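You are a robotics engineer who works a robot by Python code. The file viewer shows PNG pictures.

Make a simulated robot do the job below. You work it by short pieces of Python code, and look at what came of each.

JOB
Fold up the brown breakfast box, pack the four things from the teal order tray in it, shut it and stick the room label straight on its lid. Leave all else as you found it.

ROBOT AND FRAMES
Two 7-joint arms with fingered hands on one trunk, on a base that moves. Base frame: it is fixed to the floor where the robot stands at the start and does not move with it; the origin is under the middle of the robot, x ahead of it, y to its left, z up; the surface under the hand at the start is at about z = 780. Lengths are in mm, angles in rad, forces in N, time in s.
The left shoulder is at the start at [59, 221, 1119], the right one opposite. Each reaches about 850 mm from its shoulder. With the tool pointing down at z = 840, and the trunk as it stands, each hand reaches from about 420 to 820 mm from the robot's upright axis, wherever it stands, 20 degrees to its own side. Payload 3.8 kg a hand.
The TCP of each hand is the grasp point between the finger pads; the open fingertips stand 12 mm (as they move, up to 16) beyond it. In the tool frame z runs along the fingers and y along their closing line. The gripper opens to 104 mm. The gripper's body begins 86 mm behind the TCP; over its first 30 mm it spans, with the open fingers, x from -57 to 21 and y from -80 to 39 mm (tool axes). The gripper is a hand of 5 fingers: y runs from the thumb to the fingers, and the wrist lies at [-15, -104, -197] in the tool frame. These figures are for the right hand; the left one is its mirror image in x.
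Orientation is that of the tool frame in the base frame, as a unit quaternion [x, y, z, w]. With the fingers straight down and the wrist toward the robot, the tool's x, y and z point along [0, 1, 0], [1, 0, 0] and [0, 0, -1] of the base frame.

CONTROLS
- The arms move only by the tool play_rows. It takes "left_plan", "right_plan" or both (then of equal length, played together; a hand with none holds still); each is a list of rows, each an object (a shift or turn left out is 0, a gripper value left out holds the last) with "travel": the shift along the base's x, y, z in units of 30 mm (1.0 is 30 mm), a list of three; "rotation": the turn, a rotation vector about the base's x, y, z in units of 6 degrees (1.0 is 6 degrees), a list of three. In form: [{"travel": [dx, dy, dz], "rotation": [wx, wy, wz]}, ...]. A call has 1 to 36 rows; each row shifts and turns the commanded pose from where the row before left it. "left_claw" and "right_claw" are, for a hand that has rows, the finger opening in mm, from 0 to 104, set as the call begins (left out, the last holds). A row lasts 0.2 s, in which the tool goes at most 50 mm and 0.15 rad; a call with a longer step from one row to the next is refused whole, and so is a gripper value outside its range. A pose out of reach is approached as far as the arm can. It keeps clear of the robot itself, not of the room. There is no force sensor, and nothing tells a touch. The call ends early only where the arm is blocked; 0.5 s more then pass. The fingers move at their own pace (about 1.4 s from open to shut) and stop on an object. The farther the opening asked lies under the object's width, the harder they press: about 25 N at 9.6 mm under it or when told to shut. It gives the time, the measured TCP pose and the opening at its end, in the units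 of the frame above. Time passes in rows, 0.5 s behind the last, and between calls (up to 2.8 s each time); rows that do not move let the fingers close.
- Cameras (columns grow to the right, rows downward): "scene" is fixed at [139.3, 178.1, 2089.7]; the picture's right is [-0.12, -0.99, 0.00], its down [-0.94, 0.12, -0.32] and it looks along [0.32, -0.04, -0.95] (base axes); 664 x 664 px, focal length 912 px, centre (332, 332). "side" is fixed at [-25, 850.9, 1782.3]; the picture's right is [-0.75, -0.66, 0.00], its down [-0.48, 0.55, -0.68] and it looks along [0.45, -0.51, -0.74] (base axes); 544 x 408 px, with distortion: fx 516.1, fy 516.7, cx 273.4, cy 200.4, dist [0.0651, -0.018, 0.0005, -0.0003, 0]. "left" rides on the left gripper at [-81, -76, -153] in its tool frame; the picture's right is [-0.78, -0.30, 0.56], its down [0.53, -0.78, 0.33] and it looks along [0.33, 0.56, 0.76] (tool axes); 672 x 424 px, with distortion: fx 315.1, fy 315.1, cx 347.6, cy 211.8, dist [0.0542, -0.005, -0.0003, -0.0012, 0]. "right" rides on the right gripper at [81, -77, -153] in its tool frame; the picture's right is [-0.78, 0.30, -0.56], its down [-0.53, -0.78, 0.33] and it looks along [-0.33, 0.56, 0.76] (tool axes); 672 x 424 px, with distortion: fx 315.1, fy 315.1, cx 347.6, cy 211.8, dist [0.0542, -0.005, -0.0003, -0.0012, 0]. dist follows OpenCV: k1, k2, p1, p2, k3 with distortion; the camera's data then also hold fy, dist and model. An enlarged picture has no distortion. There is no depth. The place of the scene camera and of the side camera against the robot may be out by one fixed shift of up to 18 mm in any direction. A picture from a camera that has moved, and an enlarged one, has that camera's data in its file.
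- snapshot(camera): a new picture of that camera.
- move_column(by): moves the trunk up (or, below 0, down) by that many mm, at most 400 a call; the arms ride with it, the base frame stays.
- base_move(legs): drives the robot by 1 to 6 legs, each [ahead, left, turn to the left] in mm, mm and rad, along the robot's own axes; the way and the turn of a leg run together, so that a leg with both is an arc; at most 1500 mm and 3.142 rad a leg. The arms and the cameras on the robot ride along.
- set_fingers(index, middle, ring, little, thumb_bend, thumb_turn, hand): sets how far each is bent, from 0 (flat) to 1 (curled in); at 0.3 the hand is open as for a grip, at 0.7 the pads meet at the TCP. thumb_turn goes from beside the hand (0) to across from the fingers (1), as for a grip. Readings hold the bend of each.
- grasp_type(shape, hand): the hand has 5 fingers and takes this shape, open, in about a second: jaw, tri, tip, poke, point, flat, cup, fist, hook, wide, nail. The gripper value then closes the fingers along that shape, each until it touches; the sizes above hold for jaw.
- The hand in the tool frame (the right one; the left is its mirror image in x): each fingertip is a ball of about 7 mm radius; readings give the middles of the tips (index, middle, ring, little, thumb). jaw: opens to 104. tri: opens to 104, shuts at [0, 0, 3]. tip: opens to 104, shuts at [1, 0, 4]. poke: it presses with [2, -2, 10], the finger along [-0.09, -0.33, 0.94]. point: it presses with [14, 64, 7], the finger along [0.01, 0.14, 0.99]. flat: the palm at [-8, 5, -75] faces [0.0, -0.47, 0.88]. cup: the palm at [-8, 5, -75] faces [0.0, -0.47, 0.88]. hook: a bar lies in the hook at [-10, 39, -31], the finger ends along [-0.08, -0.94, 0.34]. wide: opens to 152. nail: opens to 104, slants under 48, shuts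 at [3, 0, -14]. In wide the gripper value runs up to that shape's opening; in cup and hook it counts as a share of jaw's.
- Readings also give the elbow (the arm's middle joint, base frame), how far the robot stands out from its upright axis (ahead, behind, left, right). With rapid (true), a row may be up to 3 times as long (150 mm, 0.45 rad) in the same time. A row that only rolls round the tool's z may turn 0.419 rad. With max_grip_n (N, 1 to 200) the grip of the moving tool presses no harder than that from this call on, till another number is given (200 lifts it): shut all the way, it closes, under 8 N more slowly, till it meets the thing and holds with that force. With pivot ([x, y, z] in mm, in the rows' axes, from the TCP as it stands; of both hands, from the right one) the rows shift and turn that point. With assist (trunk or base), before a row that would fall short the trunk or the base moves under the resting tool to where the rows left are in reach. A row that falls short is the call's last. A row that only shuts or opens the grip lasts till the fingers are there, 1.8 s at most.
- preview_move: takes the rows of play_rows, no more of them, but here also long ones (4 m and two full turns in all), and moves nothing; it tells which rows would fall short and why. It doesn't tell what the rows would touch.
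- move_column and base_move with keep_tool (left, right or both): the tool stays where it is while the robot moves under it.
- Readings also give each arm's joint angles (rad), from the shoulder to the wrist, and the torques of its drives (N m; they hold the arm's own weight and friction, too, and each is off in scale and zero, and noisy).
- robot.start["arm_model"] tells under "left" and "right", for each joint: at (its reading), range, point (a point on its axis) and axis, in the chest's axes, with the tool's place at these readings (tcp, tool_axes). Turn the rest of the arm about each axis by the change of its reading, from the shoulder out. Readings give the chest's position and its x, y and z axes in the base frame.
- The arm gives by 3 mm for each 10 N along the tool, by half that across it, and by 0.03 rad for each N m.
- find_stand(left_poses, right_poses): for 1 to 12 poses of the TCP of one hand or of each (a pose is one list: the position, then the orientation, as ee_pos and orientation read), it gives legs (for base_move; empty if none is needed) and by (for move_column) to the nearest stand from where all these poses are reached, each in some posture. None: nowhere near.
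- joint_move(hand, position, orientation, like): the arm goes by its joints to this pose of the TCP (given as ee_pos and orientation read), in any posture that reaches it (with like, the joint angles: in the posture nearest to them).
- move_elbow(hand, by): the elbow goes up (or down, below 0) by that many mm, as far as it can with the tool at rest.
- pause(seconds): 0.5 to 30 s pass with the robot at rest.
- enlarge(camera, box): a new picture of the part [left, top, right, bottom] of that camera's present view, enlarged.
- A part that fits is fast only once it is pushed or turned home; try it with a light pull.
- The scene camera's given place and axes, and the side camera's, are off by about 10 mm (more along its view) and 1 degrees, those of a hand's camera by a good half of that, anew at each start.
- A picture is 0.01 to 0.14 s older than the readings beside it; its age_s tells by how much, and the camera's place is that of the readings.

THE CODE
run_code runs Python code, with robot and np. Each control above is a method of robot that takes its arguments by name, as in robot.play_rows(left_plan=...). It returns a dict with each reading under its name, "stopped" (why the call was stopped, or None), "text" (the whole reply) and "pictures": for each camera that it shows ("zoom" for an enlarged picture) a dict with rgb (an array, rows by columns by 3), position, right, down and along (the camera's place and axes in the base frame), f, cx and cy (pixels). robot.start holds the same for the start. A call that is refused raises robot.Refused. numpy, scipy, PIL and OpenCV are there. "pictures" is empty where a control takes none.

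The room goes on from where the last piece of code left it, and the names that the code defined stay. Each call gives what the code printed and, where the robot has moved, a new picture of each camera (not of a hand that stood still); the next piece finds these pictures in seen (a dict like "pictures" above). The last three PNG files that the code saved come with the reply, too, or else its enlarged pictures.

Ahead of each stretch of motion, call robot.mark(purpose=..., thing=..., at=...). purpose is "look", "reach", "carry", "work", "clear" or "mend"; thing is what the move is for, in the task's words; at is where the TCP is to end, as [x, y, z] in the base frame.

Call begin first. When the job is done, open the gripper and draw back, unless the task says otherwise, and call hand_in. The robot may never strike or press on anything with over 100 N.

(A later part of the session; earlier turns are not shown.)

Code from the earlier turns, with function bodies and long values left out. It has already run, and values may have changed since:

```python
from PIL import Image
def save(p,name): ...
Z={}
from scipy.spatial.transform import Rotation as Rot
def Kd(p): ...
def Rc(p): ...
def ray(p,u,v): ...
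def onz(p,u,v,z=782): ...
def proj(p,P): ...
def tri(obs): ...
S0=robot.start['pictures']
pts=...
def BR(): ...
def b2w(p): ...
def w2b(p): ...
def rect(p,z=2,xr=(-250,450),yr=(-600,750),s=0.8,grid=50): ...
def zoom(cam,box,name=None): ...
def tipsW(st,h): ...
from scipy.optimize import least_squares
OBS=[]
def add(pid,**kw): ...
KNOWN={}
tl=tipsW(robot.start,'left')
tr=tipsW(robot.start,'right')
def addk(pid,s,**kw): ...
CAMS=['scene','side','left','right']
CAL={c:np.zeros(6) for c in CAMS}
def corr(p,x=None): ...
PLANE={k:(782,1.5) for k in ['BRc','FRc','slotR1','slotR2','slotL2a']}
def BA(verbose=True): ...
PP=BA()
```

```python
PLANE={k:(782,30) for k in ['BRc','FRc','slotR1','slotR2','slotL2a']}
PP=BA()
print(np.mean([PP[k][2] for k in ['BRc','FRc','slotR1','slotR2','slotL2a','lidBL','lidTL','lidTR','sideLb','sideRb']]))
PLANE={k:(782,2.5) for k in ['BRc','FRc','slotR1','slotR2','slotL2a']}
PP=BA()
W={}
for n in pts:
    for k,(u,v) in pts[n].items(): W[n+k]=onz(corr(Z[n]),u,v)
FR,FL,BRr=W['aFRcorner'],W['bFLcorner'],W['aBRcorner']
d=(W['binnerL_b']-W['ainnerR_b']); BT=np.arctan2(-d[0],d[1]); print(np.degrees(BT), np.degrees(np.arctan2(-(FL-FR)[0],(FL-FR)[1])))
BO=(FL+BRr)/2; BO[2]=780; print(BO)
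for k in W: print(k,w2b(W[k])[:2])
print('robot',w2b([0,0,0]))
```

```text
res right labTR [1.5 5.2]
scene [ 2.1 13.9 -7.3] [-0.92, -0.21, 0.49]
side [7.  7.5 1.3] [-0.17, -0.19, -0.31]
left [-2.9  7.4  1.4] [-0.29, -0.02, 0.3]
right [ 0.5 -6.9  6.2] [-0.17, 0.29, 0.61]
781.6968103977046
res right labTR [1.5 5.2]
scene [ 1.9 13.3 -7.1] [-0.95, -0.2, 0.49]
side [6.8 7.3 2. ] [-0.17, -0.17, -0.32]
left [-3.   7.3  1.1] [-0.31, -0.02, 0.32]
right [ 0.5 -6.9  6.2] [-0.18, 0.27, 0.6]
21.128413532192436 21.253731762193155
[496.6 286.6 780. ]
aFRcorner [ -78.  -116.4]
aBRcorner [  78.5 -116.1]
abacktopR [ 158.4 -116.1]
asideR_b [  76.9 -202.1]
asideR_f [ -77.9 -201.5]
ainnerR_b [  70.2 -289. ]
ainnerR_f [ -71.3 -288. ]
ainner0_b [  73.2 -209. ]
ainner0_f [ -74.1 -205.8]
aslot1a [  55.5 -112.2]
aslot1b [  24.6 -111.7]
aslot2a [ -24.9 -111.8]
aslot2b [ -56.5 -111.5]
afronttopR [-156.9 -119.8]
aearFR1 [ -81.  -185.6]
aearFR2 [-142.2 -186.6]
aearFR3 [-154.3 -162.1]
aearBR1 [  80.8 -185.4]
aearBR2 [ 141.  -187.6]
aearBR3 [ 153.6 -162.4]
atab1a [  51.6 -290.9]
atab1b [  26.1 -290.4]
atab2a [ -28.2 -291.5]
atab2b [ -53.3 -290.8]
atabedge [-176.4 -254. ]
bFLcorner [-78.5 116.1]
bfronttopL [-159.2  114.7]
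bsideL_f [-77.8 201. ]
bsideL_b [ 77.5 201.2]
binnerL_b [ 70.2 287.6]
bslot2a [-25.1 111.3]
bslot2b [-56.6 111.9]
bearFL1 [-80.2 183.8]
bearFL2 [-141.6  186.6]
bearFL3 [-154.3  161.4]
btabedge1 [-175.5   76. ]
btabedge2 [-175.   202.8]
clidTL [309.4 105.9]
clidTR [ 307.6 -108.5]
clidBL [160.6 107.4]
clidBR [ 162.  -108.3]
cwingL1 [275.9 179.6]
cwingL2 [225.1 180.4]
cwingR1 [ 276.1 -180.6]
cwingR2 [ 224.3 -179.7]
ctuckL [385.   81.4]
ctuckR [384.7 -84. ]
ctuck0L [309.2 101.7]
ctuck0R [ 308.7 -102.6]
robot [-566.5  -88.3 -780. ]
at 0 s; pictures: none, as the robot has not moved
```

```python
BT=np.radians(21.17)
AM=robot.start['arm_model']
ST=dict(robot.start)
R0=np.array([[0,1,0],[1,0,0],[0,0,-1.]]).T
def Rz(a): return Rot.from_euler('z',a,degrees=True).as_matrix()
def Ry(a): return Rot.from_euler('y',a,degrees=True).as_matrix()
def Rx(a): return Rot.from_euler('x',a,degrees=True).as_matrix()
def ori(yaw,tilt=0,roll=0): # box frame orientation
    return Rz(yaw)@Rx(roll)@Ry(-tilt)@R0
def fk(h,q,full=False):
    m=AM[h]; R=np.eye(3); t=np.zeros(3); ps=[]; ax=[]
    for i in range(7):
        a=np.array(m['axis'][i]); a=a/np.linalg.norm(a); p=np.array(m['point'][i])
        ps.append(R@p+t); ax.append(R@a)
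        Ri=Rot.from_rotvec(a*(q[i]-m['at'][i])).as_matrix()
        t=R@(p-Ri@p)+t; R=R@Ri
    P=R@np.array(m['tcp'])+t; Rt=R@np.array(m['tool_axes']).T
    return (P,Rt,np.array(ps),np.array(ax)) if full else (P,Rt)
def ik(h,P,R,chest,q0,iters=60):
    cp,cR=chest; Pc=cR.T@(P-cp); Rr=cR.T@R; q=np.array(q0,float); rg=np.array(AM[h]['range']); mid=rg.mean(1); hw=(rg[:,1]-rg[:,0])/2
    for it in range(iters):
        p,r,ps,ax=fk(h,q,True)
        e=np.concatenate([(Pc-p)/300,Rot.from_matrix(Rr@r.T).as_rotvec()])
        J=np.concatenate([np.cross(ax,p-ps).T/300,ax.T])
        Ji=J.T@np.linalg.inv(J@J.T+1e-3*np.eye(6))
        g=-((q-mid)/hw)**5*0.3
        dq=Ji@e+(np.eye(7)-Ji@J)@g*(1 if it<iters-10 else 0)
        q=np.clip(q+dq*min(1,0.3/max(1e-9,np.abs(dq).max())),rg[:,0]+.02,rg[:,1]-.02)
    p,r=fk(h,q); return q,np.linalg.norm(Pc-p),np.degrees(Rot.from_matrix(Rr@r.T).magnitude())
def chest(st): return np.array(st['chest position']),np.array(st['chest axes']).T
cp,cR=chest(ST); p,r=fk('left',ST['left_joint angles']); print(cR@p+cp)
# hand joints of right hand in tool frame
def w2t(st,h,P): return Rot.from_quat(st[h+'_orientation']).inv().apply(np.array(P)-st[h+'_ee_pos'])
def onplane_t(p,st,h,u,v,x):
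    o,r=ray(corr(p),u,v); o=w2t(st,h,o); r=Rot.from_quat(st[h+'_orientation']).inv().apply(r); return o+r*(x-o[0])/r[0]
for n,ob in {'thumbIPpin':[('r2',243,232),('s1',417,548),('d2',308,298)],'nail':[('r2',190,382),('s1',455,618),('d2',335,333)],'idxDIP':[('r3',233,173),('d2',147,236)],'idxPIP':[('r3',313,145),('d2',158,203)]}.items():
    P,e=tri([(corr(Z[k]),u,v) for k,u,v in ob]); print(n,w2t(ST,'right',P),e)
for uv,z in [((350,572),300),((350,572),250),((520,505),1350)]: print(onz(corr(dict(S0['scene'],cam='scene')),*uv,z))
Z['h1']=zoom('side',[310,60,380,110],'a'); Z['h2']=zoom('side',[330,180,544,408],'b'); Z['h3']=zoom('side',[245,150,295,190],'c')
```

```text
[ 514.   302.9 1042.3]
thumbIPpin [ 11.4 -53.2 -21.2] [0.6, 0.5, 0.2]
nail [ -0.3 -65.8   1.7] [0.6, 1.1, 0.9]
idxDIP [ 13.   55.1 -12.2] [1.1, 1.1]
idxPIP [ 14.3  48.  -36.1] [2.3, 2.3]
[220.8 141.6 300. ]
[223.5 140.6 250. ]
[ 198.2   20.2 1350. ]
at 0 s; pictures: a.png, b.png, c.png
```

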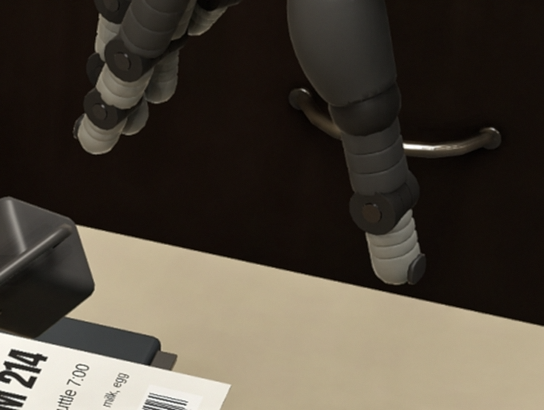

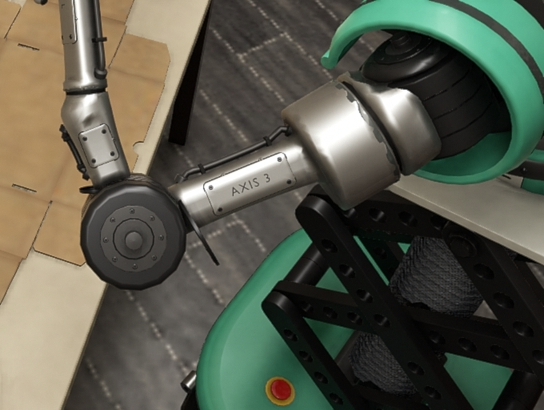

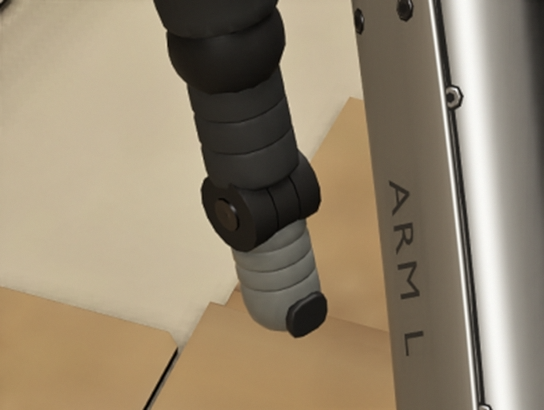

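```python
Z['e1']=zoom('side',[175,320,255,365]); Z['e2']=zoom('right',[60,190,170,330]); Z['e3']=zoom('left',[500,195,590,250]); Z['e4']=zoom('right',[0,70,90,150])
def big(p,box,k=3): return Image.fromarray(np.asarray(p['rgb']).astype('uint8')).crop(box).resize(((box[2]-box[0])*k,(box[3]-box[1])*k),Image.BICUBIC)
big(Z['e1'],(0,0,544,408),2).save('a.png'); big(Z['e2'],(0,0,672,424),2).save('b.png'); big(Z['e4'],(0,0,672,424),2).save('c.png')
print([Z[k]['f'] for k in ['e1','e2','e3','e4']])
```

```text
[3529.8, 972.2, 2449.6, 1715.7]
at 0 s; pictures: a.png, b.png, c.png
```

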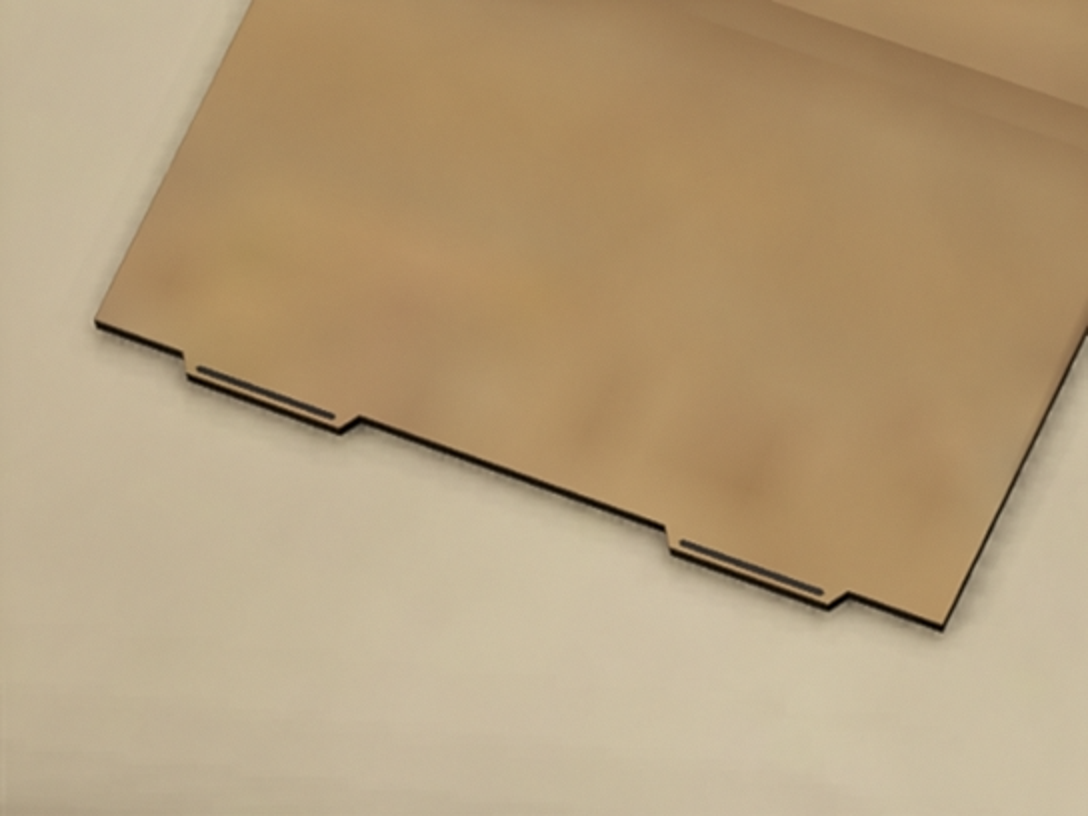

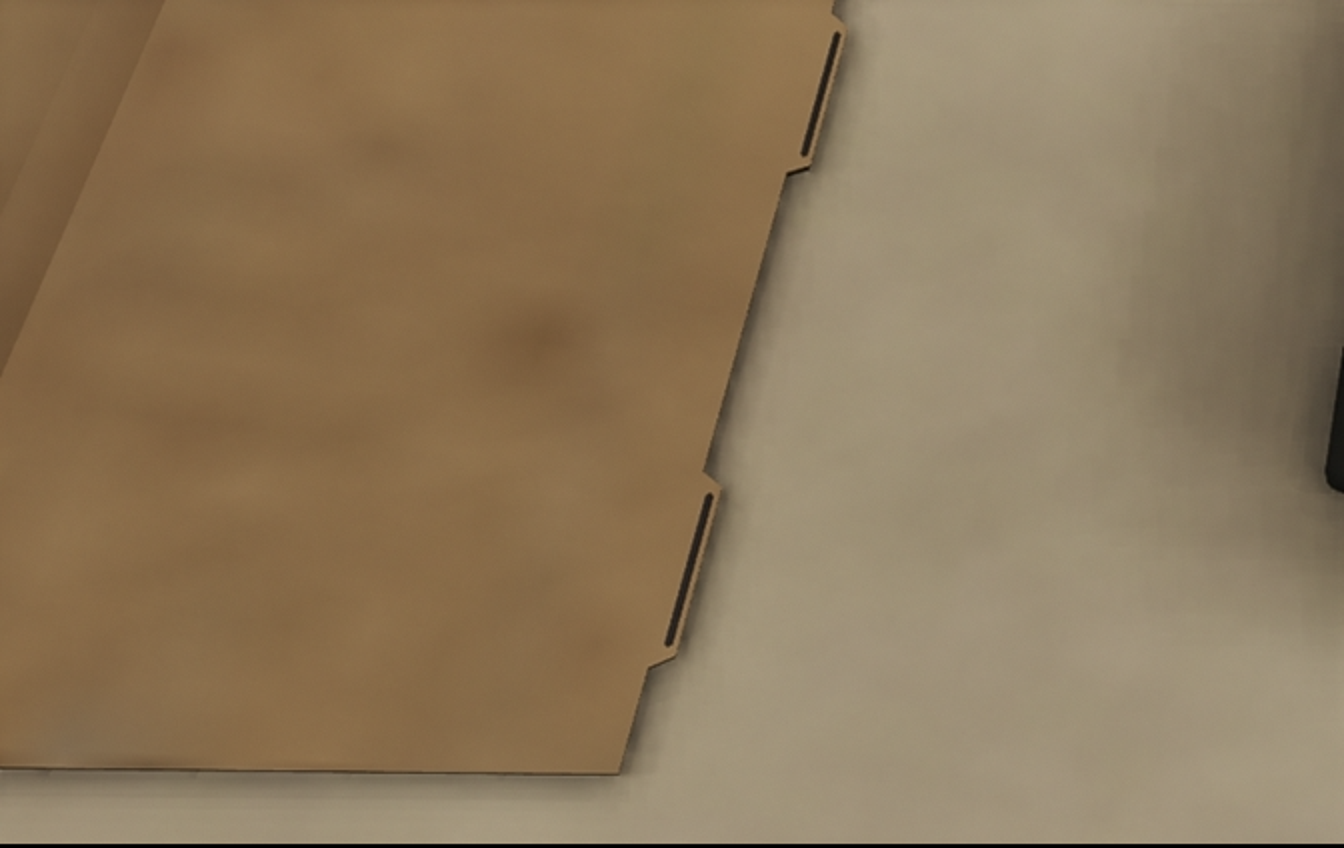

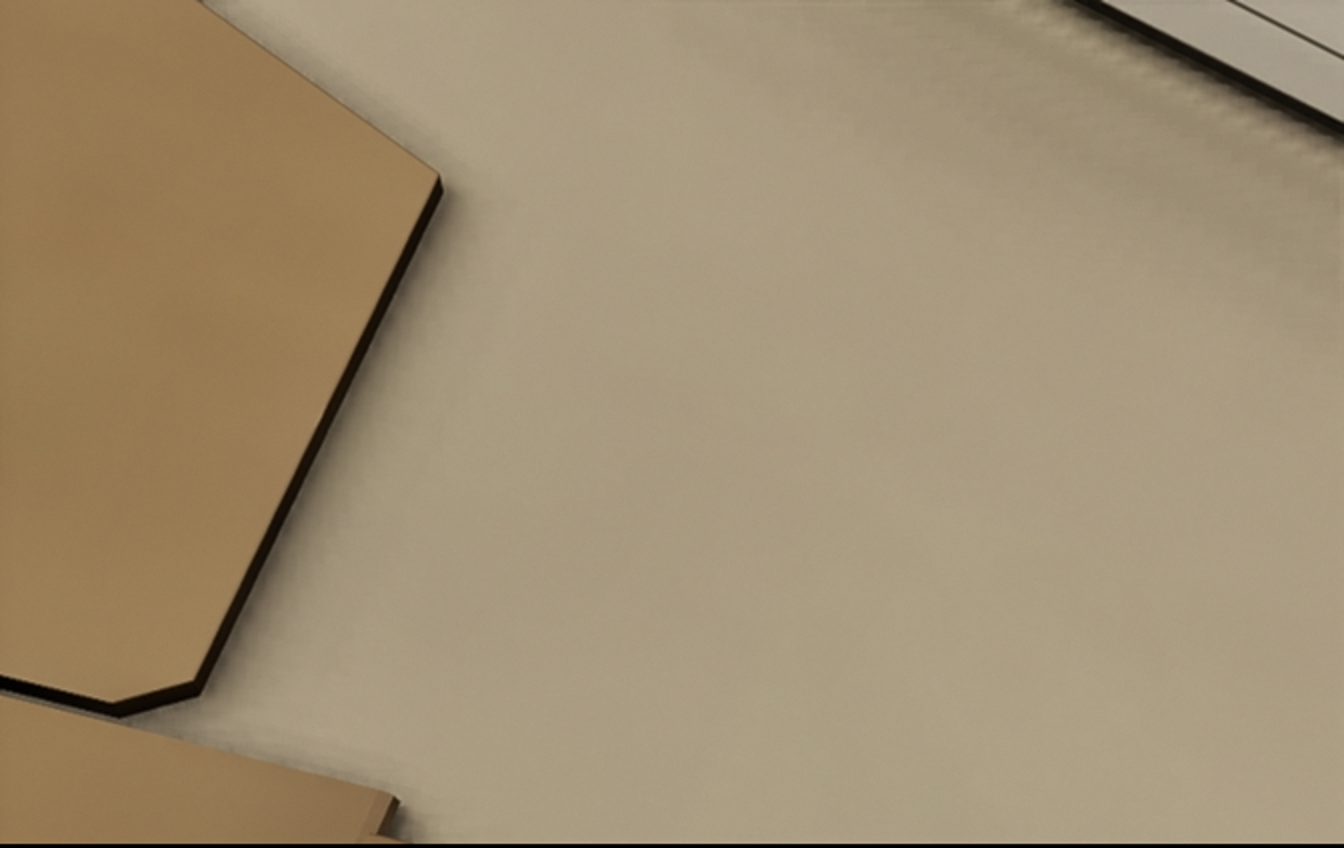

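```python
def quatW(Rb): return Rot.from_matrix(BR()@Rb).as_quat()
def chest_at(xb,yb=0,dz=0):
    cp,cR=chest(robot.start); return np.array([xb,yb,-780])+cp*[1,0,1]+[0,0,dz],cR
keys={'left':[('front',(-150,50,15),ori(0,20)),('wing',(250,170,15),ori(-90,20)),('wing2',(210,150,15),ori(-50,20)),('side',(0,280,15),ori(-90,20)),('sidetop',(0,80,150),ori(-90,0)),('sidein',(0,115,30),ori(-90,0)),('tray',(50,520,30),ori(0,0)),('lidpush',(20,80,160),ori(-90,30))],
'right':[('hold',(0,-45,12),ori(60,0)),('hold90',(0,-45,12),ori(90,0)),('hold0',(-30,-45,12),ori(20,0)),('side',(0,-280,15),ori(90,20)),('label',(-50,-420,100),ori(0,70))]}
for xb,dz in [(-560,0),(-520,0),(-520,-80),(-480,0)]:
    print('stand',xb,dz)
    for h in keys:
        for n,p,R in keys[h]:
            q,e,a=ik(h,np.array(p,float),R,chest_at(xb,0,dz),ST[h+'_joint angles'])
            print('  ',h,n,np.round(q,2).tolist(),round(e,1),round(a,1))
f=lambda h:[list(b2w(p))+list(quatW(R)) for n,p,R in keys[h]]
print(robot.find_stand(left_poses=f('left'),right_poses=f('right')[:4])['text'])
```

```text
stand -560 0
   left front [0.1, 0.42, -0.82, 2.34, -0.54, -1.34, 0.89] 0.0 0.0
   left wing [1.5, 0.15, -0.55, 0.05, 1.45, -1.52, -1.82] 160.9 6.9
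   left wing2 [1.43, 0.1, -0.45, 0.05, 1.5, -0.92, -1.46] 27.3 1.0
   left side [1.02, 0.69, -0.61, 0.86, 1.88, -1.61, -1.66] 0.0 0.0
   left sidetop [1.43, 0.6, -1.07, 1.38, 1.74, -1.4, -0.87] 0.0 0.0
   left sidein [1.16, 0.61, -0.98, 1.32, 1.61, -1.33, -1.07] 0.0 0.0
   left tray [0.81, 0.96, -0.36, 1.12, 1.1, -1.03, -0.2] 0.0 0.0
   left lidpush [1.08, 0.48, -0.55, 1.23, 1.85, -1.43, -1.16] 0.0 0.0
   right hold [1.55, 0.66, -1.68, 1.54, -1.59, 0.7, -2.98] 14.1 20.9
   right hold90 [1.25, 0.38, -1.08, 1.1, -1.55, 1.25, -2.98] 46.7 69.5
   right hold0 [1.6, 0.68, -1.78, 1.86, -2.37, 0.96, -2.0] 0.0 0.0
   right side [1.27, 0.48, -0.59, 0.35, -1.41, 1.67, -2.98] 71.0 116.0
   right label [-0.05, 1.91, -0.88, 2.49, -2.84, 1.83, -0.77] 345.5 94.8
stand -520 0
   left front [-0.06, 0.41, -0.83, 2.42, -0.67, -1.32, 0.88] 0.0 0.0
   left wing [1.45, 0.18, -0.56, 0.14, 1.52, -1.52, -1.8] 120.1 4.8
   left wing2 [1.13, 0.29, -0.48, 0.68, 1.41, -0.94, -1.12] 0.0 0.0
   left side [0.82, 0.82, -0.52, 1.14, 1.93, -1.56, -1.58] 0.0 0.0
   left sidetop [1.38, 0.7, -1.06, 1.59, 1.74, -1.37, -0.77] 0.0 0.0
   left sidein [1.08, 0.72, -0.96, 1.53, 1.61, -1.29, -0.98] 0.0 0.0
   left tray [0.57, 1.08, -0.24, 1.33, 1.16, -1.0, -0.12] 0.0 0.0
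   left lidpush [0.95, 0.57, -0.51, 1.47, 1.86, -1.39, -1.07] 0.0 0.0
   right hold [1.71, 0.72, -1.9, 1.73, -1.64, 0.58, -2.98] 7.1 10.5
   right hold90 [1.2, 0.53, -1.13, 1.39, -1.56, 1.19, -2.98] 41.3 61.4
   right hold0 [1.56, 0.74, -1.77, 2.01, -2.45, 1.04, -1.93] 0.0 0.0
   right side [1.12, 0.54, -0.46, 0.58, -1.49, 1.71, -2.98] 73.9 110.6
   right label [-0.87, 2.4, -0.47, 2.49, -2.84, 1.99, -0.16] 266.9 73.4
stand -520 -80
   left front [-0.05, 0.19, -0.79, 2.49, -0.68, -1.48, 0.57] 33.9 4.9
   left wing [1.6, 0.17, -0.55, 0.06, 1.47, -1.6, -1.75] 110.7 5.2
   left wing2 [1.18, 0.37, -0.54, 0.88, 1.38, -1.02, -0.89] 0.0 0.0
   left side [0.91, 0.91, -0.54, 1.27, 2.02, -1.59, -1.42] 0.0 0.0
   left sidetop [1.58, 0.69, -1.1, 1.55, 1.86, -1.45, -0.71] 0.0 0.0
   left sidein [1.26, 0.77, -1.01, 1.59, 1.72, -1.36, -0.87] 0.0 0.0
   left tray [0.73, 1.21, -0.33, 1.39, 1.25, -1.11, -0.06] 0.0 0.0
   left lidpush [1.11, 0.59, -0.52, 1.48, 1.92, -1.43, -0.92] 0.0 0.0
   right hold [1.69, 0.78, -1.65, 1.81, -1.62, 0.82, -2.98] 7.2 10.7
   right hold90 [1.27, 0.54, -1.03, 1.48, -1.55, 1.33, -2.98] 36.7 54.6
   right hold0 [1.74, 0.77, -1.72, 2.09, -2.24, 1.12, -1.98] 0.0 0.0
   right side [1.01, 0.61, -0.26, 1.0, -1.5, 1.81, -2.98] 62.0 92.3
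   right label [-0.98, 2.55, -0.56, 2.49, -2.84, 1.99, 0.43] 277.9 62.8
stand -480 0
   left front [-0.19, 0.43, -0.88, 2.49, -0.81, -1.3, 0.91] 0.0 0.0
   left wing [1.34, 0.25, -0.54, 0.35, 1.52, -1.56, -1.71] 90.2 3.9
   left wing2 [0.95, 0.43, -0.51, 1.05, 1.38, -0.92, -0.92] 0.0 0.0
   left side [0.62, 0.91, -0.4, 1.36, 1.96, -1.52, -1.53] 0.0 0.0
   left sidetop [1.33, 0.79, -1.04, 1.78, 1.74, -1.34, -0.68] 0.0 0.0
   left sidein [0.99, 0.81, -0.93, 1.72, 1.59, -1.26, -0.9] 0.0 0.0
   left tray [0.26, 1.18, -0.04, 1.5, 1.22, -0.95, -0.06] 0.0 0.0
   left lidpush [0.83, 0.64, -0.45, 1.67, 1.87, -1.35, -1.0] 0.0 0.0
   right hold [1.75, 0.78, -1.96, 1.9, -1.8, 0.57, -2.98] 0.0 0.0
   right hold90 [1.18, 0.65, -1.19, 1.61, -1.56, 1.12, -2.98] 36.9 54.8
   right hold0 [1.52, 0.78, -1.77, 2.15, -2.53, 1.11, -1.86] 0.0 0.0
   right side [0.79, 0.62, -0.21, 1.07, -1.51, 1.73, -2.98] 66.3 98.7
   right label [-1.13, 2.55, -0.45, 2.49, -2.84, 1.99, 0.22] 242.8 66.0
legs: None
by: None
at 0 s; pictures: scene, side
```

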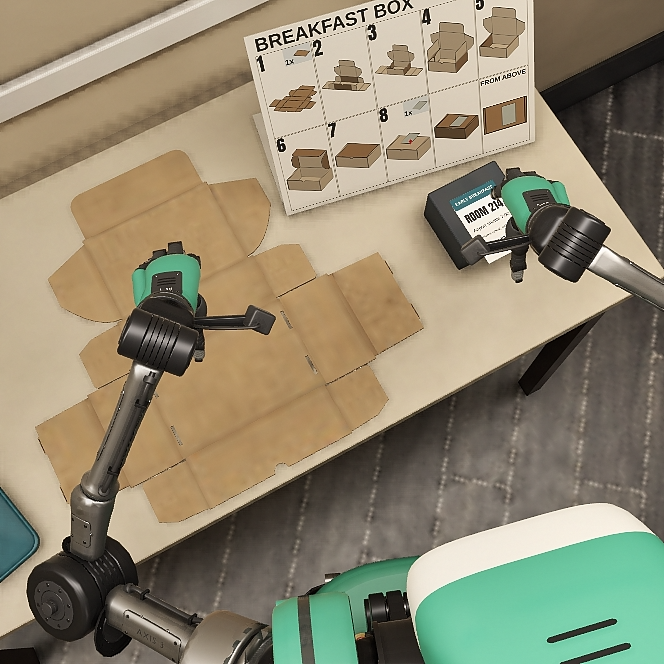

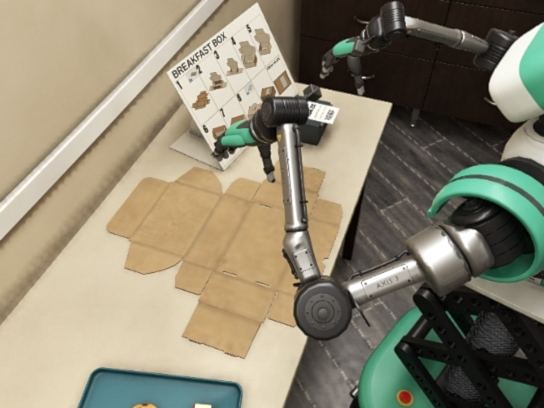

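```python
from scipy.spatial.transform import Slerp
CMD={}
def upd(r):
    for k,v in r.items():
        if k not in('pictures','text'): ST[k]=v
    return r
def meas(h): return w2b(ST[h+'_ee_pos']), BR().T@Rot.from_quat(ST[h+'_orientation']).as_matrix()
def sync(*hs):
    for h in hs or ('left','right'): CMD[h]=(np.array(ST[h+'_ee_pos'],float),Rot.from_quat(ST[h+'_orientation']).as_matrix())
def cmd(h): return w2b(CMD[h][0]), BR().T@CMD[h][1]
def tips(h): return w2b(tipsW(ST,h))
def rep(r=None,hs=('left','right')):
    if r is not None and r.get('stopped'): print('STOPPED',r['stopped'])
    for h in hs:
        p,R=meas(h); pc,Rcm=cmd(h)
        print(h,'tcp',p,'err',p-pc,'rot',np.degrees(Rot.from_matrix(R@Rcm.T).as_rotvec()),'w',ST[h+'_gripper_width'],'q',np.round(ST[h+'_joint angles'],2).tolist())
def mark(purpose,thing,p): robot.mark(purpose=purpose,thing=thing,at=[float(x) for x in b2w(p)])
x,y,hd=ST['robot x, y, heading']; T=b2w([-525,0,0]); d=T[:2]-[x,y]
c,s=np.cos(hd),np.sin(hd)
mark('reach','brown breakfast box',[50,-110,219])
r=upd(robot.base_move(legs=[[float(c*d[0]+s*d[1]),float(-s*d[0]+c*d[1]),float(BT-hd)]])); sync()
print(r['text']); rep(r)
```

```text
time_s: 1.9
left_ee_pos: [350.8, 566.9, 1041.4]
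left_orientation: [0.56, 0.828, -0.001, 0.0]
left_gripper_width: 103.5
left_shape: jaw
left_bend: [0.3, 0.3, 0.3, 0.3, 0.3, 0.97]
left_fingertips: [[-6.3, 57.9, 2.9], [11.3, 59.3, 3.6], [28.0, 60.6, 0.1], [43.4, 57.1, -19.3], [0.2, -59.4, 2.1]]
left_joint angles: [0.995, 0.979, -0.272, 2.016, 1.016, -1.763, 0.525]
left_joint torques: [9.32, 4.37, 6.11, 1.64, -0.21, 1.08, -0.06]
left_elbow: [3.4, 595.4, 1022.1]
right_ee_pos: [563.5, 208.0, 999.0]
right_orientation: [0.56, 0.829, -0.001, 0.0]
right_gripper_width: 103.7
right_shape: jaw
right_bend: [0.3, 0.3, 0.3, 0.3, 0.3, 0.97]
right_fingertips: [[5.5, 58.2, 2.9], [-11.1, 59.6, 4.4], [-28.1, 58.8, -0.5], [-42.7, 56.9, -18.9], [0.2, -58.5, 2.4]]
right_joint angles: [1.482, 0.644, -1.031, 1.805, -2.258, 1.628, -2.201]
right_joint torques: [21.67, 0.1, 7.76, 1.14, -0.52, -0.24, 0.05]
right_elbow: [406.7, -144.3, 1071.5]
trunk travel left (down, up): [-200.0, 256.0]
robot x, y, heading: [-12.6, 92.9, 0.38]
stands out: [653.0, 354.0, 540.0, 451.0]
chest position: [5.4, 102.7, 1125.3]
chest axes: [[0.9149, 0.3652, -0.1723], [-0.3709, 0.9287, -0.0012], [0.1596, 0.065, 0.985]]
left tcp [-34.7 314.1 261.4] err [0. 0. 0.] rot [0. 0. 0.] w 103.5 q [1.0, 0.98, -0.27, 2.02, 1.02, -1.76, 0.52]
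right tcp [ 34.  -97.4 219. ] err [0. 0. 0.] rot [0. 0. 0.] w 103.7 q [1.48, 0.64, -1.03, 1.8, -2.26, 1.63, -2.2]
at 2 s; pictures: scene, right, left, side
```

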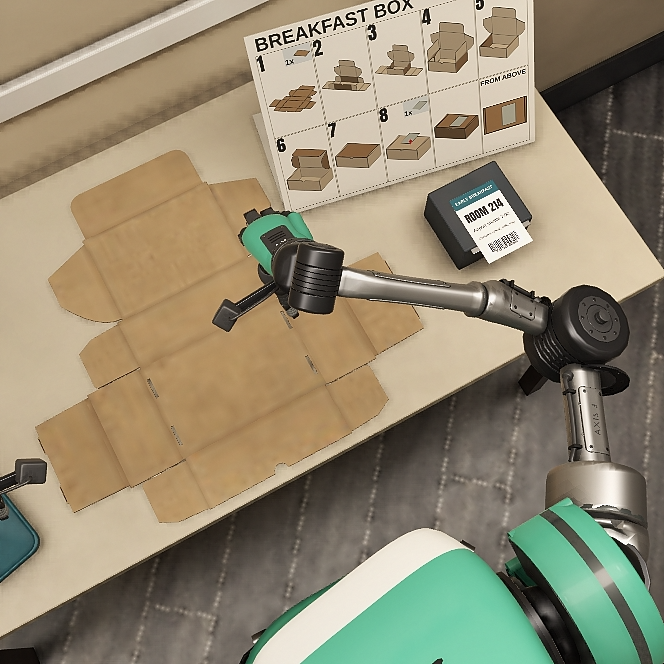

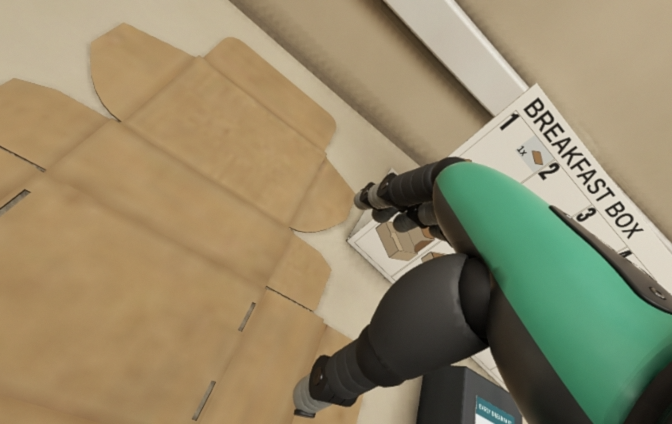

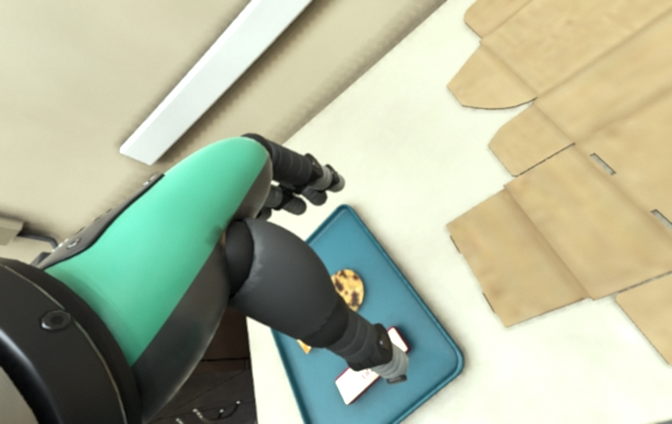

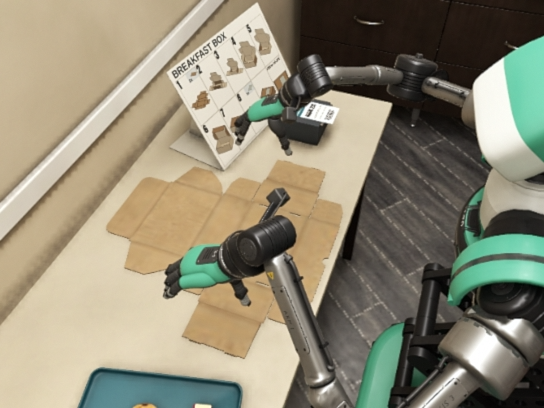

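```python
def zoom(cam,box,name=None):
    p=robot.enlarge(camera=cam,box=[int(b) for b in box])['pictures']['zoom']; p['cam']=cam
    if name: save(p,name+'.png')
    return p
S1={k:dict(v,cam=k) for k,v in seen.items()}
Z['r4']=zoom('right',[0,10,360,240]); Z['r5']=zoom('right',[130,215,370,424]); Z['l4']=zoom('left',[430,30,672,340]); Z['l5']=zoom('left',[270,200,480,424]); Z['s2']=zoom('scene',[420,155,540,275]); Z['s3']=zoom('scene',[30,240,230,440])
def mosaic(ps,name,cols=2):
    ims=[np.asarray(p['rgb'] if isinstance(p,dict) else p).astype('uint8') for p in ps]; H=max(i.shape[0] for i in ims); Wd=max(i.shape[1] for i in ims)
    rows=(len(ims)+cols-1)//cols; M=np.zeros((H*rows,Wd*cols,3),'uint8')
    for k,i in enumerate(ims): M[(k//cols)*H:(k//cols)*H+i.shape[0],(k%cols)*Wd:(k%cols)*Wd+i.shape[1]]=i
    Image.fromarray(M).save(name+'.png')
mosaic([Z['r4'],Z['r5'],Z['l4'],Z['l5']],'a'); mosaic([Z['s2'],Z['s3']],'b')
print([Z[k]['rgb'].shape for k in ['r4','r5','l4','l5']])
for k in ['r4','r5','l4']: print(k,{n:proj(corr(Z[k]),PP[n])[0].round(0).tolist() for n in PP if n[1]!='0' and 0<proj(corr(Z[k]),PP[n])[0][0]<672 and 0<proj(corr(Z[k]),PP[n])[0][1]<424})
```

```text
[(422, 672, 3), (422, 672, 3), (422, 672, 3), (422, 672, 3)]
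r4 {'earBL2': [30.0, 139.0], 'lidBL': [207.0, 209.0], 'lidTL': [349.0, 84.0], 'lidTR': [582.0, 260.0], 'wingL1': [217.0, 32.0], 'wingL2': [159.0, 68.0], 'wingR1': [637.0, 335.0], 'wingR2': [619.0, 382.0]}
r5 {'BRc': [365.0, 146.0], 'earBR2': [498.0, 111.0], 'innerRb': [585.0, 278.0], 'sideRb': [483.0, 212.0], 'slotR1': [328.0, 208.0], 'slotR2': [247.0, 372.0], 'wingR2': [528.0, 7.0]}
l4 {'earBL2': [404.0, 155.0], 'innerLb': [347.0, 264.0], 'lidBL': [469.0, 92.0], 'lidTL': [391.0, 15.0], 'sideLb': [425.0, 211.0], 'sideLf': [543.0, 365.0], 'slotL2a': [620.0, 245.0], 'wingL1': [347.0, 74.0], 'wingL2': [368.0, 100.0]}
at 2 s; pictures: a.png, b.png
```

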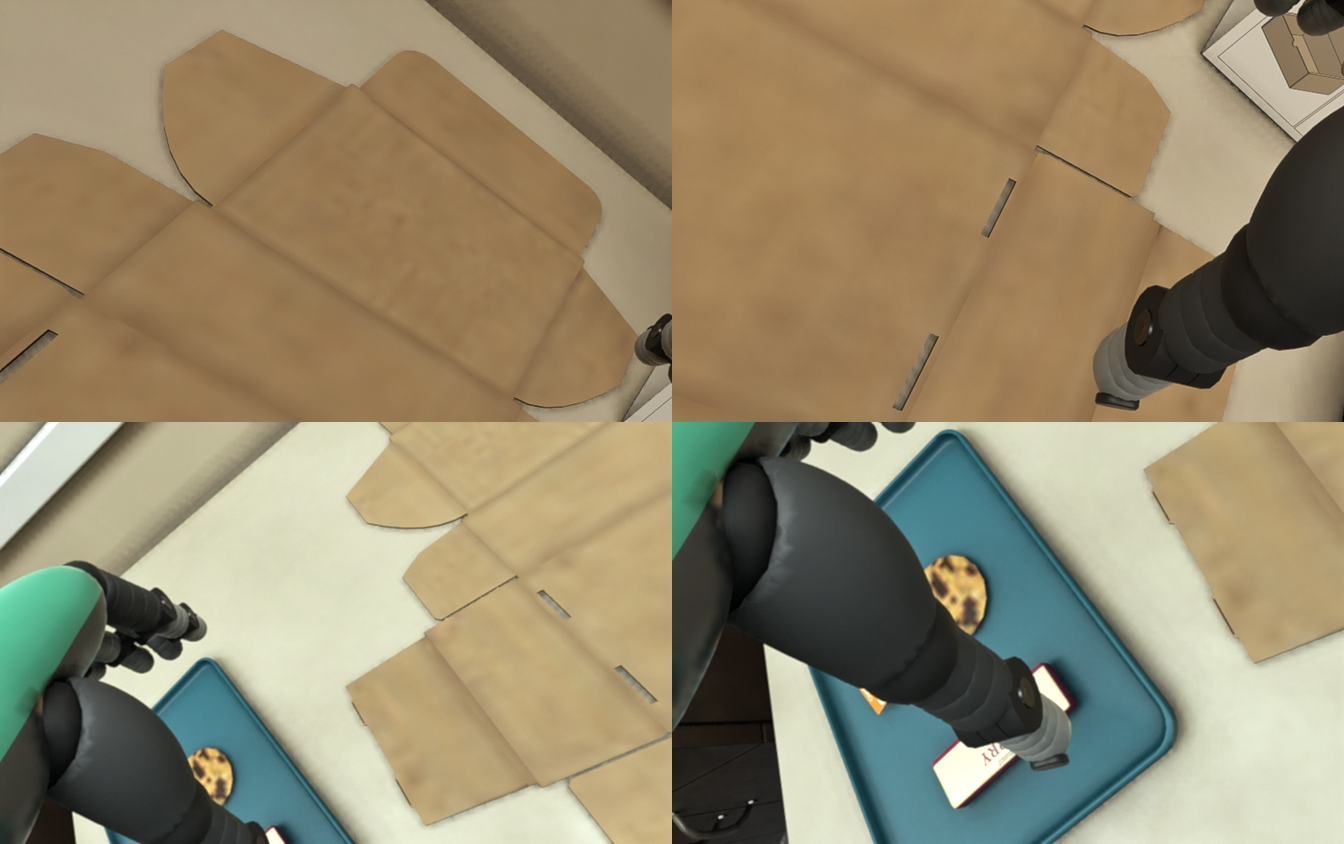

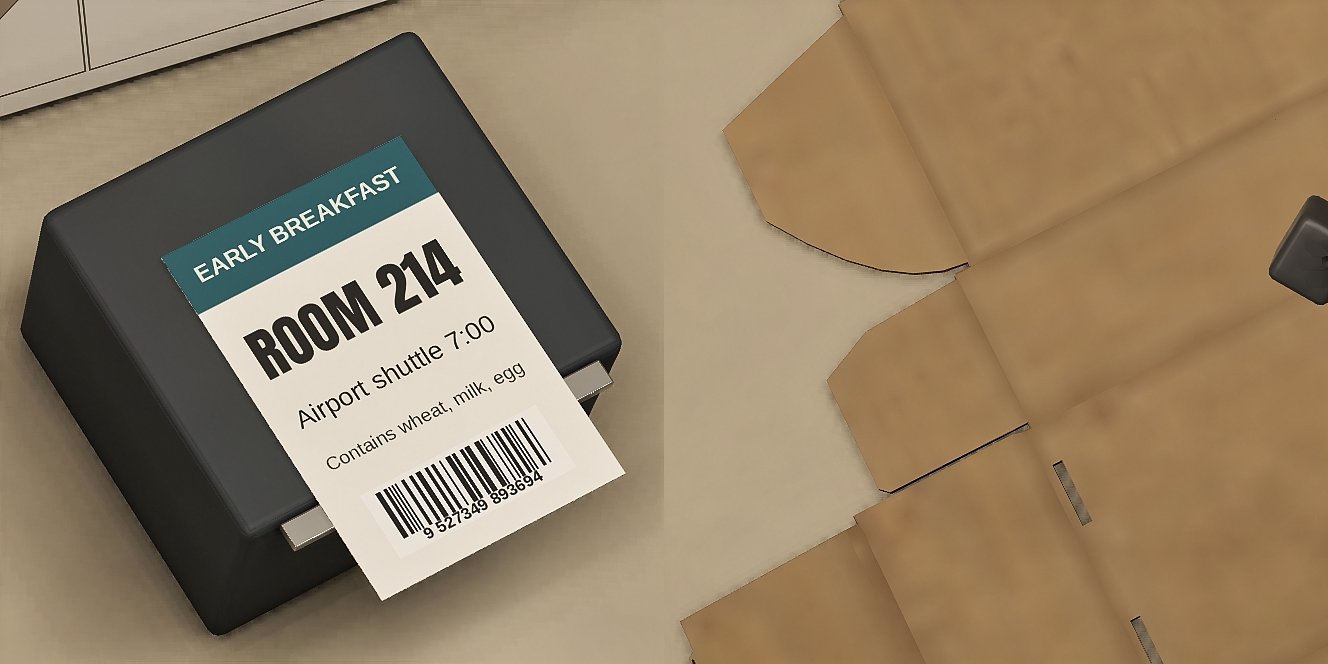

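```python
add('earBL2',r4=(35,133),l4=(402,157),s3=(163,381)); add('lidBL',r4=(212,205),l4=(467,93),s3=(304,263)); add('lidTL',r4=(352,84),l4=(389,15)); add('lidTR',r4=(584,261))
add('wingL1',r4=(222,30),l4=(346,75),s3=(59,131)); add('wingL2',r4=(164,66),l4=(366,101),s3=(103,221)); add('BRc',r5=(365,147)); add('earBR2',r5=(498,112)); add('sideRb',r5=(483,213))
add('slotR1',r5=(327,208)); add('slotR2',r5=(244,372)); add('innerLb',l4=(346,265),s3=(17,622)); add('sideLb',l4=(425,212),s3=(190,517)); add('sideLf',l4=(540,365)); add('slotL2a',l4=(618,245),s3=(472,619))
add('slotL1',l4=(554,182),s3=(408,492),d4=(219,83)); add('BLc',r4=(83,295),l4=(517,155),s3=(365,426),d4=(166,72))
add('innerLf',l4=(426,404),d4=(271,368))
OBS=[o for o in OBS if not o[1].startswith('lab')]
PLANE={k:(782.5,3) for k in ['BRc','FRc','slotR1','slotR2','slotL2a']}
PP=BA()
for k in PP:
    if k[1]!='0': print(k,w2b(PP[k]))
print('wing curve',[w2b(onz(corr(Z['s3']),u,v,782.5))[:2] for u,v in [(103,221),(140,243),(180,261),(215,271),(250,274),(280,271),(304,263)]])
print('label z?',[(z,w2b(onz(corr(Z['s2']),162,258,z))[:2],w2b(onz(corr(Z['s2']),625,473,z))[:2]) for z in (860,880)])
```

```text
scene [  3.3  11.4 -11.6] [-1.05, -0.24, 0.65]
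side [ 5.4  5.8 -1.9] [-0.26, -0.11, -0.26]
left [-3.4  6.8  0.1] [-0.34, 0.0, 0.47]
right [ 0.3 -6.3  5.6] [-0.02, 0.2, 0.2]
BLc [ 79.  116.1   0.5]
BRc [  78.1 -115.9    2.7]
FRc [ -78.4 -115.9    0.7]
earBL2 [142.1 187.4   1.2]
earBR2 [ 140.6 -188.     1.3]
earFL2 [-141.7  188.3    2.2]
innerLb [ 71.8 289.6  -0.3]
innerLf [-70.8 289.7   0.2]
innerRb [  67.  -288.3    5.1]
innerRf [ -73.3 -288.3    2.1]
lidBL [162.4 107.9   0.5]
lidTL [310.7 106.1   0.9]
lidTR [ 309.1 -108.9    0.4]
sideLb [ 78.3 202.8  -0.1]
sideLf [-77.  203.   -0.1]
sideRb [  76.  -201.9    2.2]
slotL1 [ 40.8 112.2   1.7]
slotL2a [-25.  112.1   1. ]
slotR1 [  39.1 -111.7    2.9]
slotR2 [ -41.8 -111.2    3.5]
wingL1 [277.7 180.5   0.3]
wingL2 [226.3 180.8   1.4]
wingR1 [ 276.  -181.6    1.1]
wingR2 [ 223.6 -180.9    2.2]
wing curve [array([225.4, 180.4]), array([207.2, 169.7]), array([190.3, 157.2]), array([178.1, 145.1]), array([169. , 131.6]), array([163.6, 118.9]), array([161.8, 107.7])]
label z? [(860, array([  61.2, -403.1]), array([ -52.3, -478.1])), (880, array([  53.9, -396.1]), array([ -57.7, -469.9]))]
at 2 s; pictures: none, as the robot has not moved
```

```python
def mkpath(h,wps,v=40,w=7.5,ease=True):
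    """wps: (pos_b,R_b or None[,v mm/row]) -> list of world poses per row"""
    P=[CMD[h][0]]; R=[CMD[h][1]]; T=[0]
    for wp in wps:
        p=P[-1] if wp[0] is None else b2w(wp[0]); r=R[-1] if wp[1] is None else BR()@wp[1]; vv=wp[2] if len(wp)>2 else v
        dt=max(np.linalg.norm(p-P[-1])/vv,np.degrees(Rot.from_matrix(r@R[-1].T).magnitude())/w,wp[3] if len(wp)>3 else 1e-3)
        P.append(p);R.append(r);T.append(T[-1]+dt)
    return np.array(P),Slerp(T,Rot.from_matrix(np.array(R))),np.array(T)
def nrows(pth): return int(np.ceil(pth[2][-1]-1e-6))+(1 if pth[2][-1]>2 else 0)
def sample(pth,n):
    P,S,T=pth; wts=np.ones(n)
    if n>3: wts[0]=wts[-1]=0.5
    t=np.clip(np.cumsum(wts)/wts.sum()*T[-1],0,T[-1])
    return [(np.array([np.interp(x,T,P[:,i]) for i in range(3)]),S(x).as_matrix()) for x in t]
def torows(h,poses):
    p0,r0=CMD[h]; rows=[]
    for p,r in poses:
        rows.append({'travel':[float(a) for a in (p-p0)/30],'rotation':[float(a) for a in np.degrees(Rot.from_matrix(r@r0.T).as_rotvec())/6]}); p0,r0=p,r
    return rows
def go(left=None,right=None,lc=None,rc=None,v=40,w=7.5,preview=False,n=None,quiet=False,**kw):
    pt={h:mkpath(h,x,v,w) for h,x in (('left',left),('right',right)) if x}
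    N=max([nrows(p) for p in pt.values()]+[n or 1]); ps={h:sample(p,N) for h,p in pt.items()}
    r=None
    for i in range(0,N,36):
        a={h+'_plan':torows(h,ps[h][i:i+36]) for h in ps}
        if preview:
            if N>36:
                k=int(np.ceil(N/36)); a={h+'_plan':torows(h,ps[h][::-1][::k][::-1]) for h in ps}
            r=robot.preview_move(**a); print(N,'rows;',r['text']); return r
        if lc is not None: a['left_claw']=lc
        if rc is not None: a['right_claw']=rc
        r=upd(robot.play_rows(**a,**kw))
        for h in ps: CMD[h]=ps[h][i:i+36][-1]
        if r.get('stopped'):
            print('STOPPED',r['stopped']); print(r['text'][:400]); rep(None,list(ps)); sync(*ps); return r
    if not quiet: print(N,'rows'); rep(r,list(ps))
    return r
def chestb(): 
    cp,cR=chest(ST); return w2b(cp),BR().T@cR
def ikb(h,p,R,q0=None): 
    q,e,a=ik(h,np.array(p,float),R,chestb(),ST[h+'_joint angles'] if q0 is None else q0); return np.round(q,2).tolist(),round(e,1),round(a,1)
qm=[1.3,0.65,-1.0,1.6,1.5,-1.4,-0.6]
print(w2b(ST['robot x, y, heading'][:2]+[0]))
for p,R in [((0,-50,100),ori(75,0)),((0,-50,12),ori(75,0)),((0,-280,15),ori(90,20))]: print(ikb('right',p,R,qm))
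print(ikb('left',(-160,80,15),ori(0,20)))
_=go(left=[((-170,90,60),ori(0,20)),((-160,90,15),None),((-60,90,80),None)],preview=True)
```

```text
[-544.8    3.3 -780. ]
([1.29, 0.66, -1.07, 1.59, 1.52, -1.2, -0.52], np.float64(0.0), np.float64(0.0))
([1.1, 0.61, -1.05, 1.52, 1.42, -1.1, -0.63], np.float64(0.0), np.float64(0.0))
([0.94, 0.77, -0.59, 0.97, 1.93, -1.59, -1.64], np.float64(0.0), np.float64(0.0))
([0.01, 0.51, -0.79, 2.44, -0.55, -1.32, 0.91], np.float64(0.0), np.float64(0.0))
14 rows; left hand would fall short: row 5, 6, 7, 8, 9 (row 5: joint 4 at its end (1 is at the shoulder); short by 8.0 mm and 0.017 rad; another posture of the arm reaches the last pose; with assist the robot looks for a place from which the rows are in reach)
left fingertips at the last pose, as now bent (base frame): [[463.0, 361.0, 878.0], [458.0, 377.0, 878.0], [452.0, 393.0, 882.0], [437.0, 403.0, 899.0], [358.0, 327.0, 839.0]]
at 2 s; pictures: scene, side
```

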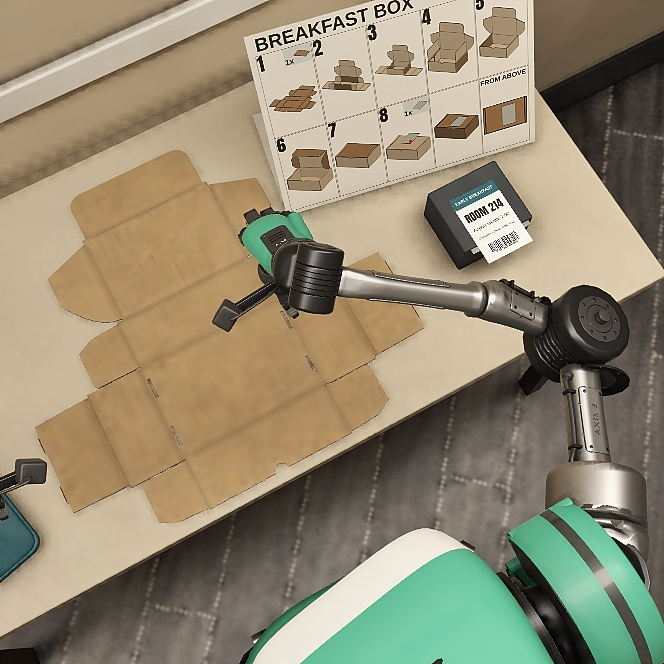

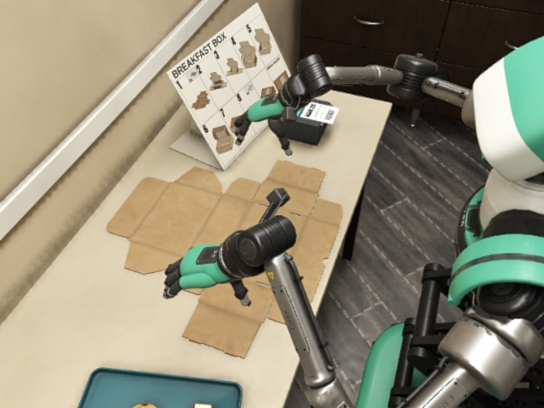

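```python
mark('reach','brown breakfast box',[0,-60,12])
p=b2w([5,-65,130]); R=ori(80,0)
q=ikb('right',(5,-65,130),R,qm); print(q)
r=upd(robot.joint_move(hand='right',position=[float(a) for a in p],orientation=[float(a) for a in quatW(R)],like=q[0])); sync('right'); rep(r)
r=upd(robot.grasp_type(shape='nail',hand='left')); print(ST['left_fingertips'],ST['left_bend'],ST['left_gripper_width'])
for wp in [(-125,60,80),(-135,50,55),(-142,45,35),(-150,45,10)]: print(wp,ikb('left',wp,ori(0,20)))
```

```text
([1.36, 0.67, -1.07, 1.54, 1.64, -1.28, -0.64], np.float64(0.0), np.float64(0.0))
left tcp [-34.2 311.6 261.8] err [ 0.5 -2.4  0.4] rot [-0.  -0.  -0.2] w 103.5 q [0.99, 0.98, -0.27, 2.02, 1.02, -1.76, 0.52]
right tcp [  4.2 -66.2 130.2] err [0. 0. 0.] rot [0. 0. 0.] w 103.3 q [1.34, 0.65, -1.04, 1.54, 1.61, -1.3, -0.64]
[[0.4, 57.9, 2.5], [8.8, -3.8, -45.8], [25.2, -7.2, -52.9], [35.9, -9.0, -56.7], [0.2, -59.4, 2.1]] [0.3, 0.92, 0.94, 0.93, 0.3, 0.97] 103.4
(-125, 60, 80) ([0.24, 0.37, -0.78, 2.44, -0.42, -1.53, 0.77], np.float64(0.0), np.float64(0.0))
(-135, 50, 55) ([0.14, 0.33, -0.8, 2.41, -0.52, -1.45, 0.78], np.float64(0.0), np.float64(0.0))
(-142, 45, 35) ([0.09, 0.34, -0.82, 2.37, -0.57, -1.39, 0.82], np.float64(0.0), np.float64(0.0))
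(-150, 45, 10) ([0.05, 0.38, -0.84, 2.34, -0.61, -1.33, 0.89], np.float64(0.0), np.float64(0.0))
at 8 s; pictures: scene, right, side
```

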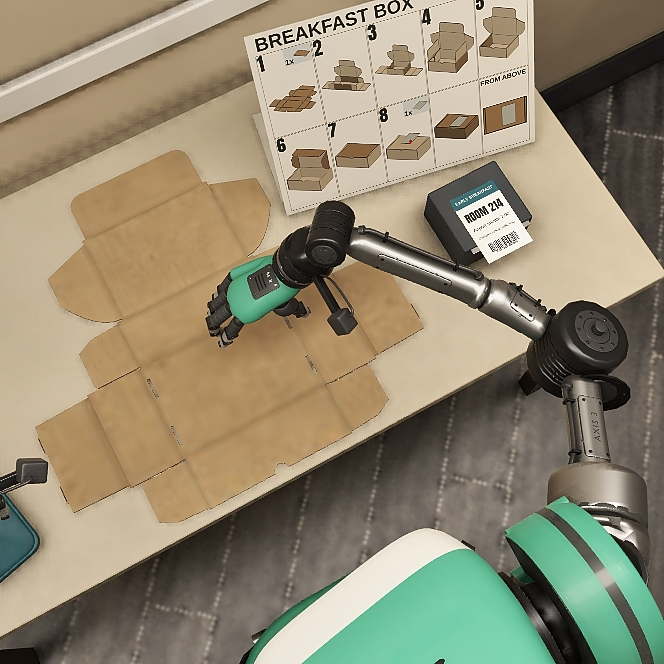

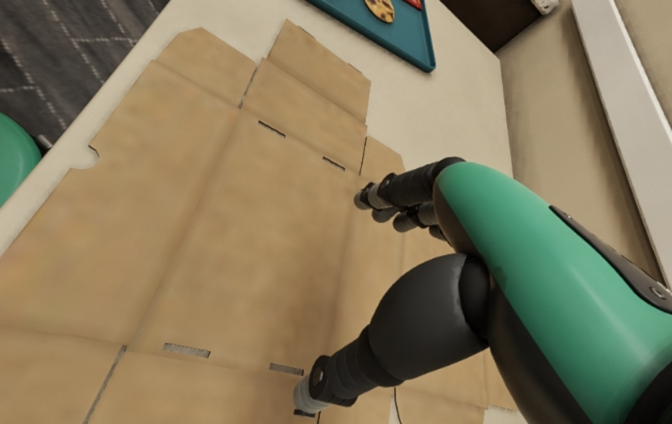

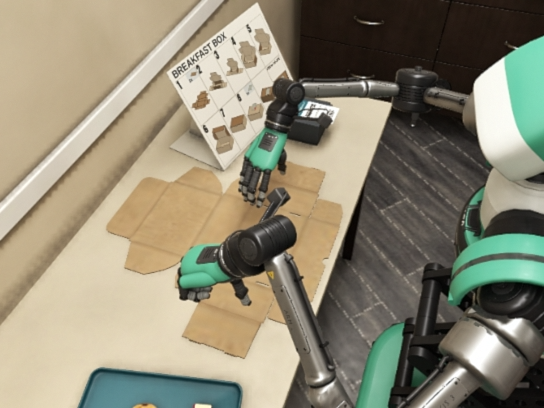

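```python
print(ST['robot x, y, heading']); sync()
mark('reach','brown breakfast box',[-142,45,30])
r=go(left=[((-90,130,130),ori(0,12)),((-125,60,65),ori(0,20)),((-142,45,30),None,25)],right=[((0,-60,40),ori(80,0)),((0,-60,19),None,15)],lc=24,rc=20)
print(ST['robot x, y, heading'],ST['chest position'])
print(ST['left_fingertips'],ST['left_bend']); print(ST['right_fingertips'],ST['right_bend']); print(tips('left')[[0,4]],tips('right'))
print(ST['left_joint torques'],ST['right_joint torques'])
Z['n1']=zoom('left',[300,190,440,330]); Z['n2']=zoom('right',[240,180,400,340]); mosaic([Z['n1'],Z['n2']],'a')
```

```text
[-12.5, 92.6, 0.378]
11 rows
left tcp [-142.2   46.4   31.8] err [-0.2  1.4  1.8] rot [-0.2  0.1  0.2] w 23.7 q [0.55, 0.61, -1.18, 2.37, -0.36, -1.58, 1.22]
right tcp [  2.4 -58.1  18.5] err [ 2.4  1.9 -0.5] rot [-0.1 -0.1 -0. ] w 19.9 q [1.18, 0.63, -1.12, 1.47, 1.53, -1.12, -0.74]
[-12.5, 92.6, 0.378] [6.7, 100.9, 1126.1]
[[-1.9, 19.3, -13.7], [8.9, -4.0, -46.8], [24.6, -6.9, -55.3], [36.0, -8.1, -62.2], [-1.9, -19.6, -14.6]] [0.71, 0.93, 0.95, 0.96, 0.5, 1.0]
[[5.8, 17.3, 4.1], [-11.0, 15.9, 3.5], [-26.2, 18.1, 0.5], [-43.5, 20.1, -12.5], [0.3, -18.2, 2.7]] [0.62, 0.62, 0.62, 0.62, 0.62, 1.0]
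[[-128.7   44.6   51.3]
 [-165.6   44.5   38.9]] [[ -0.3 -40.   14.4]
 [ 16.  -44.3  15. ]
 [ 31.4 -44.8  18. ]
 [ 48.7 -45.8  31. ]
 [ -1.  -75.9  15.8]]
[5.08, -0.51, 3.36, 4.93, -1.18, 0.7, -0.03] [21.77, 0.56, 7.61, 2.3, 0.41, 0.48, 0.0]
at 11 s; pictures: scene, right, left, side, a.png
```

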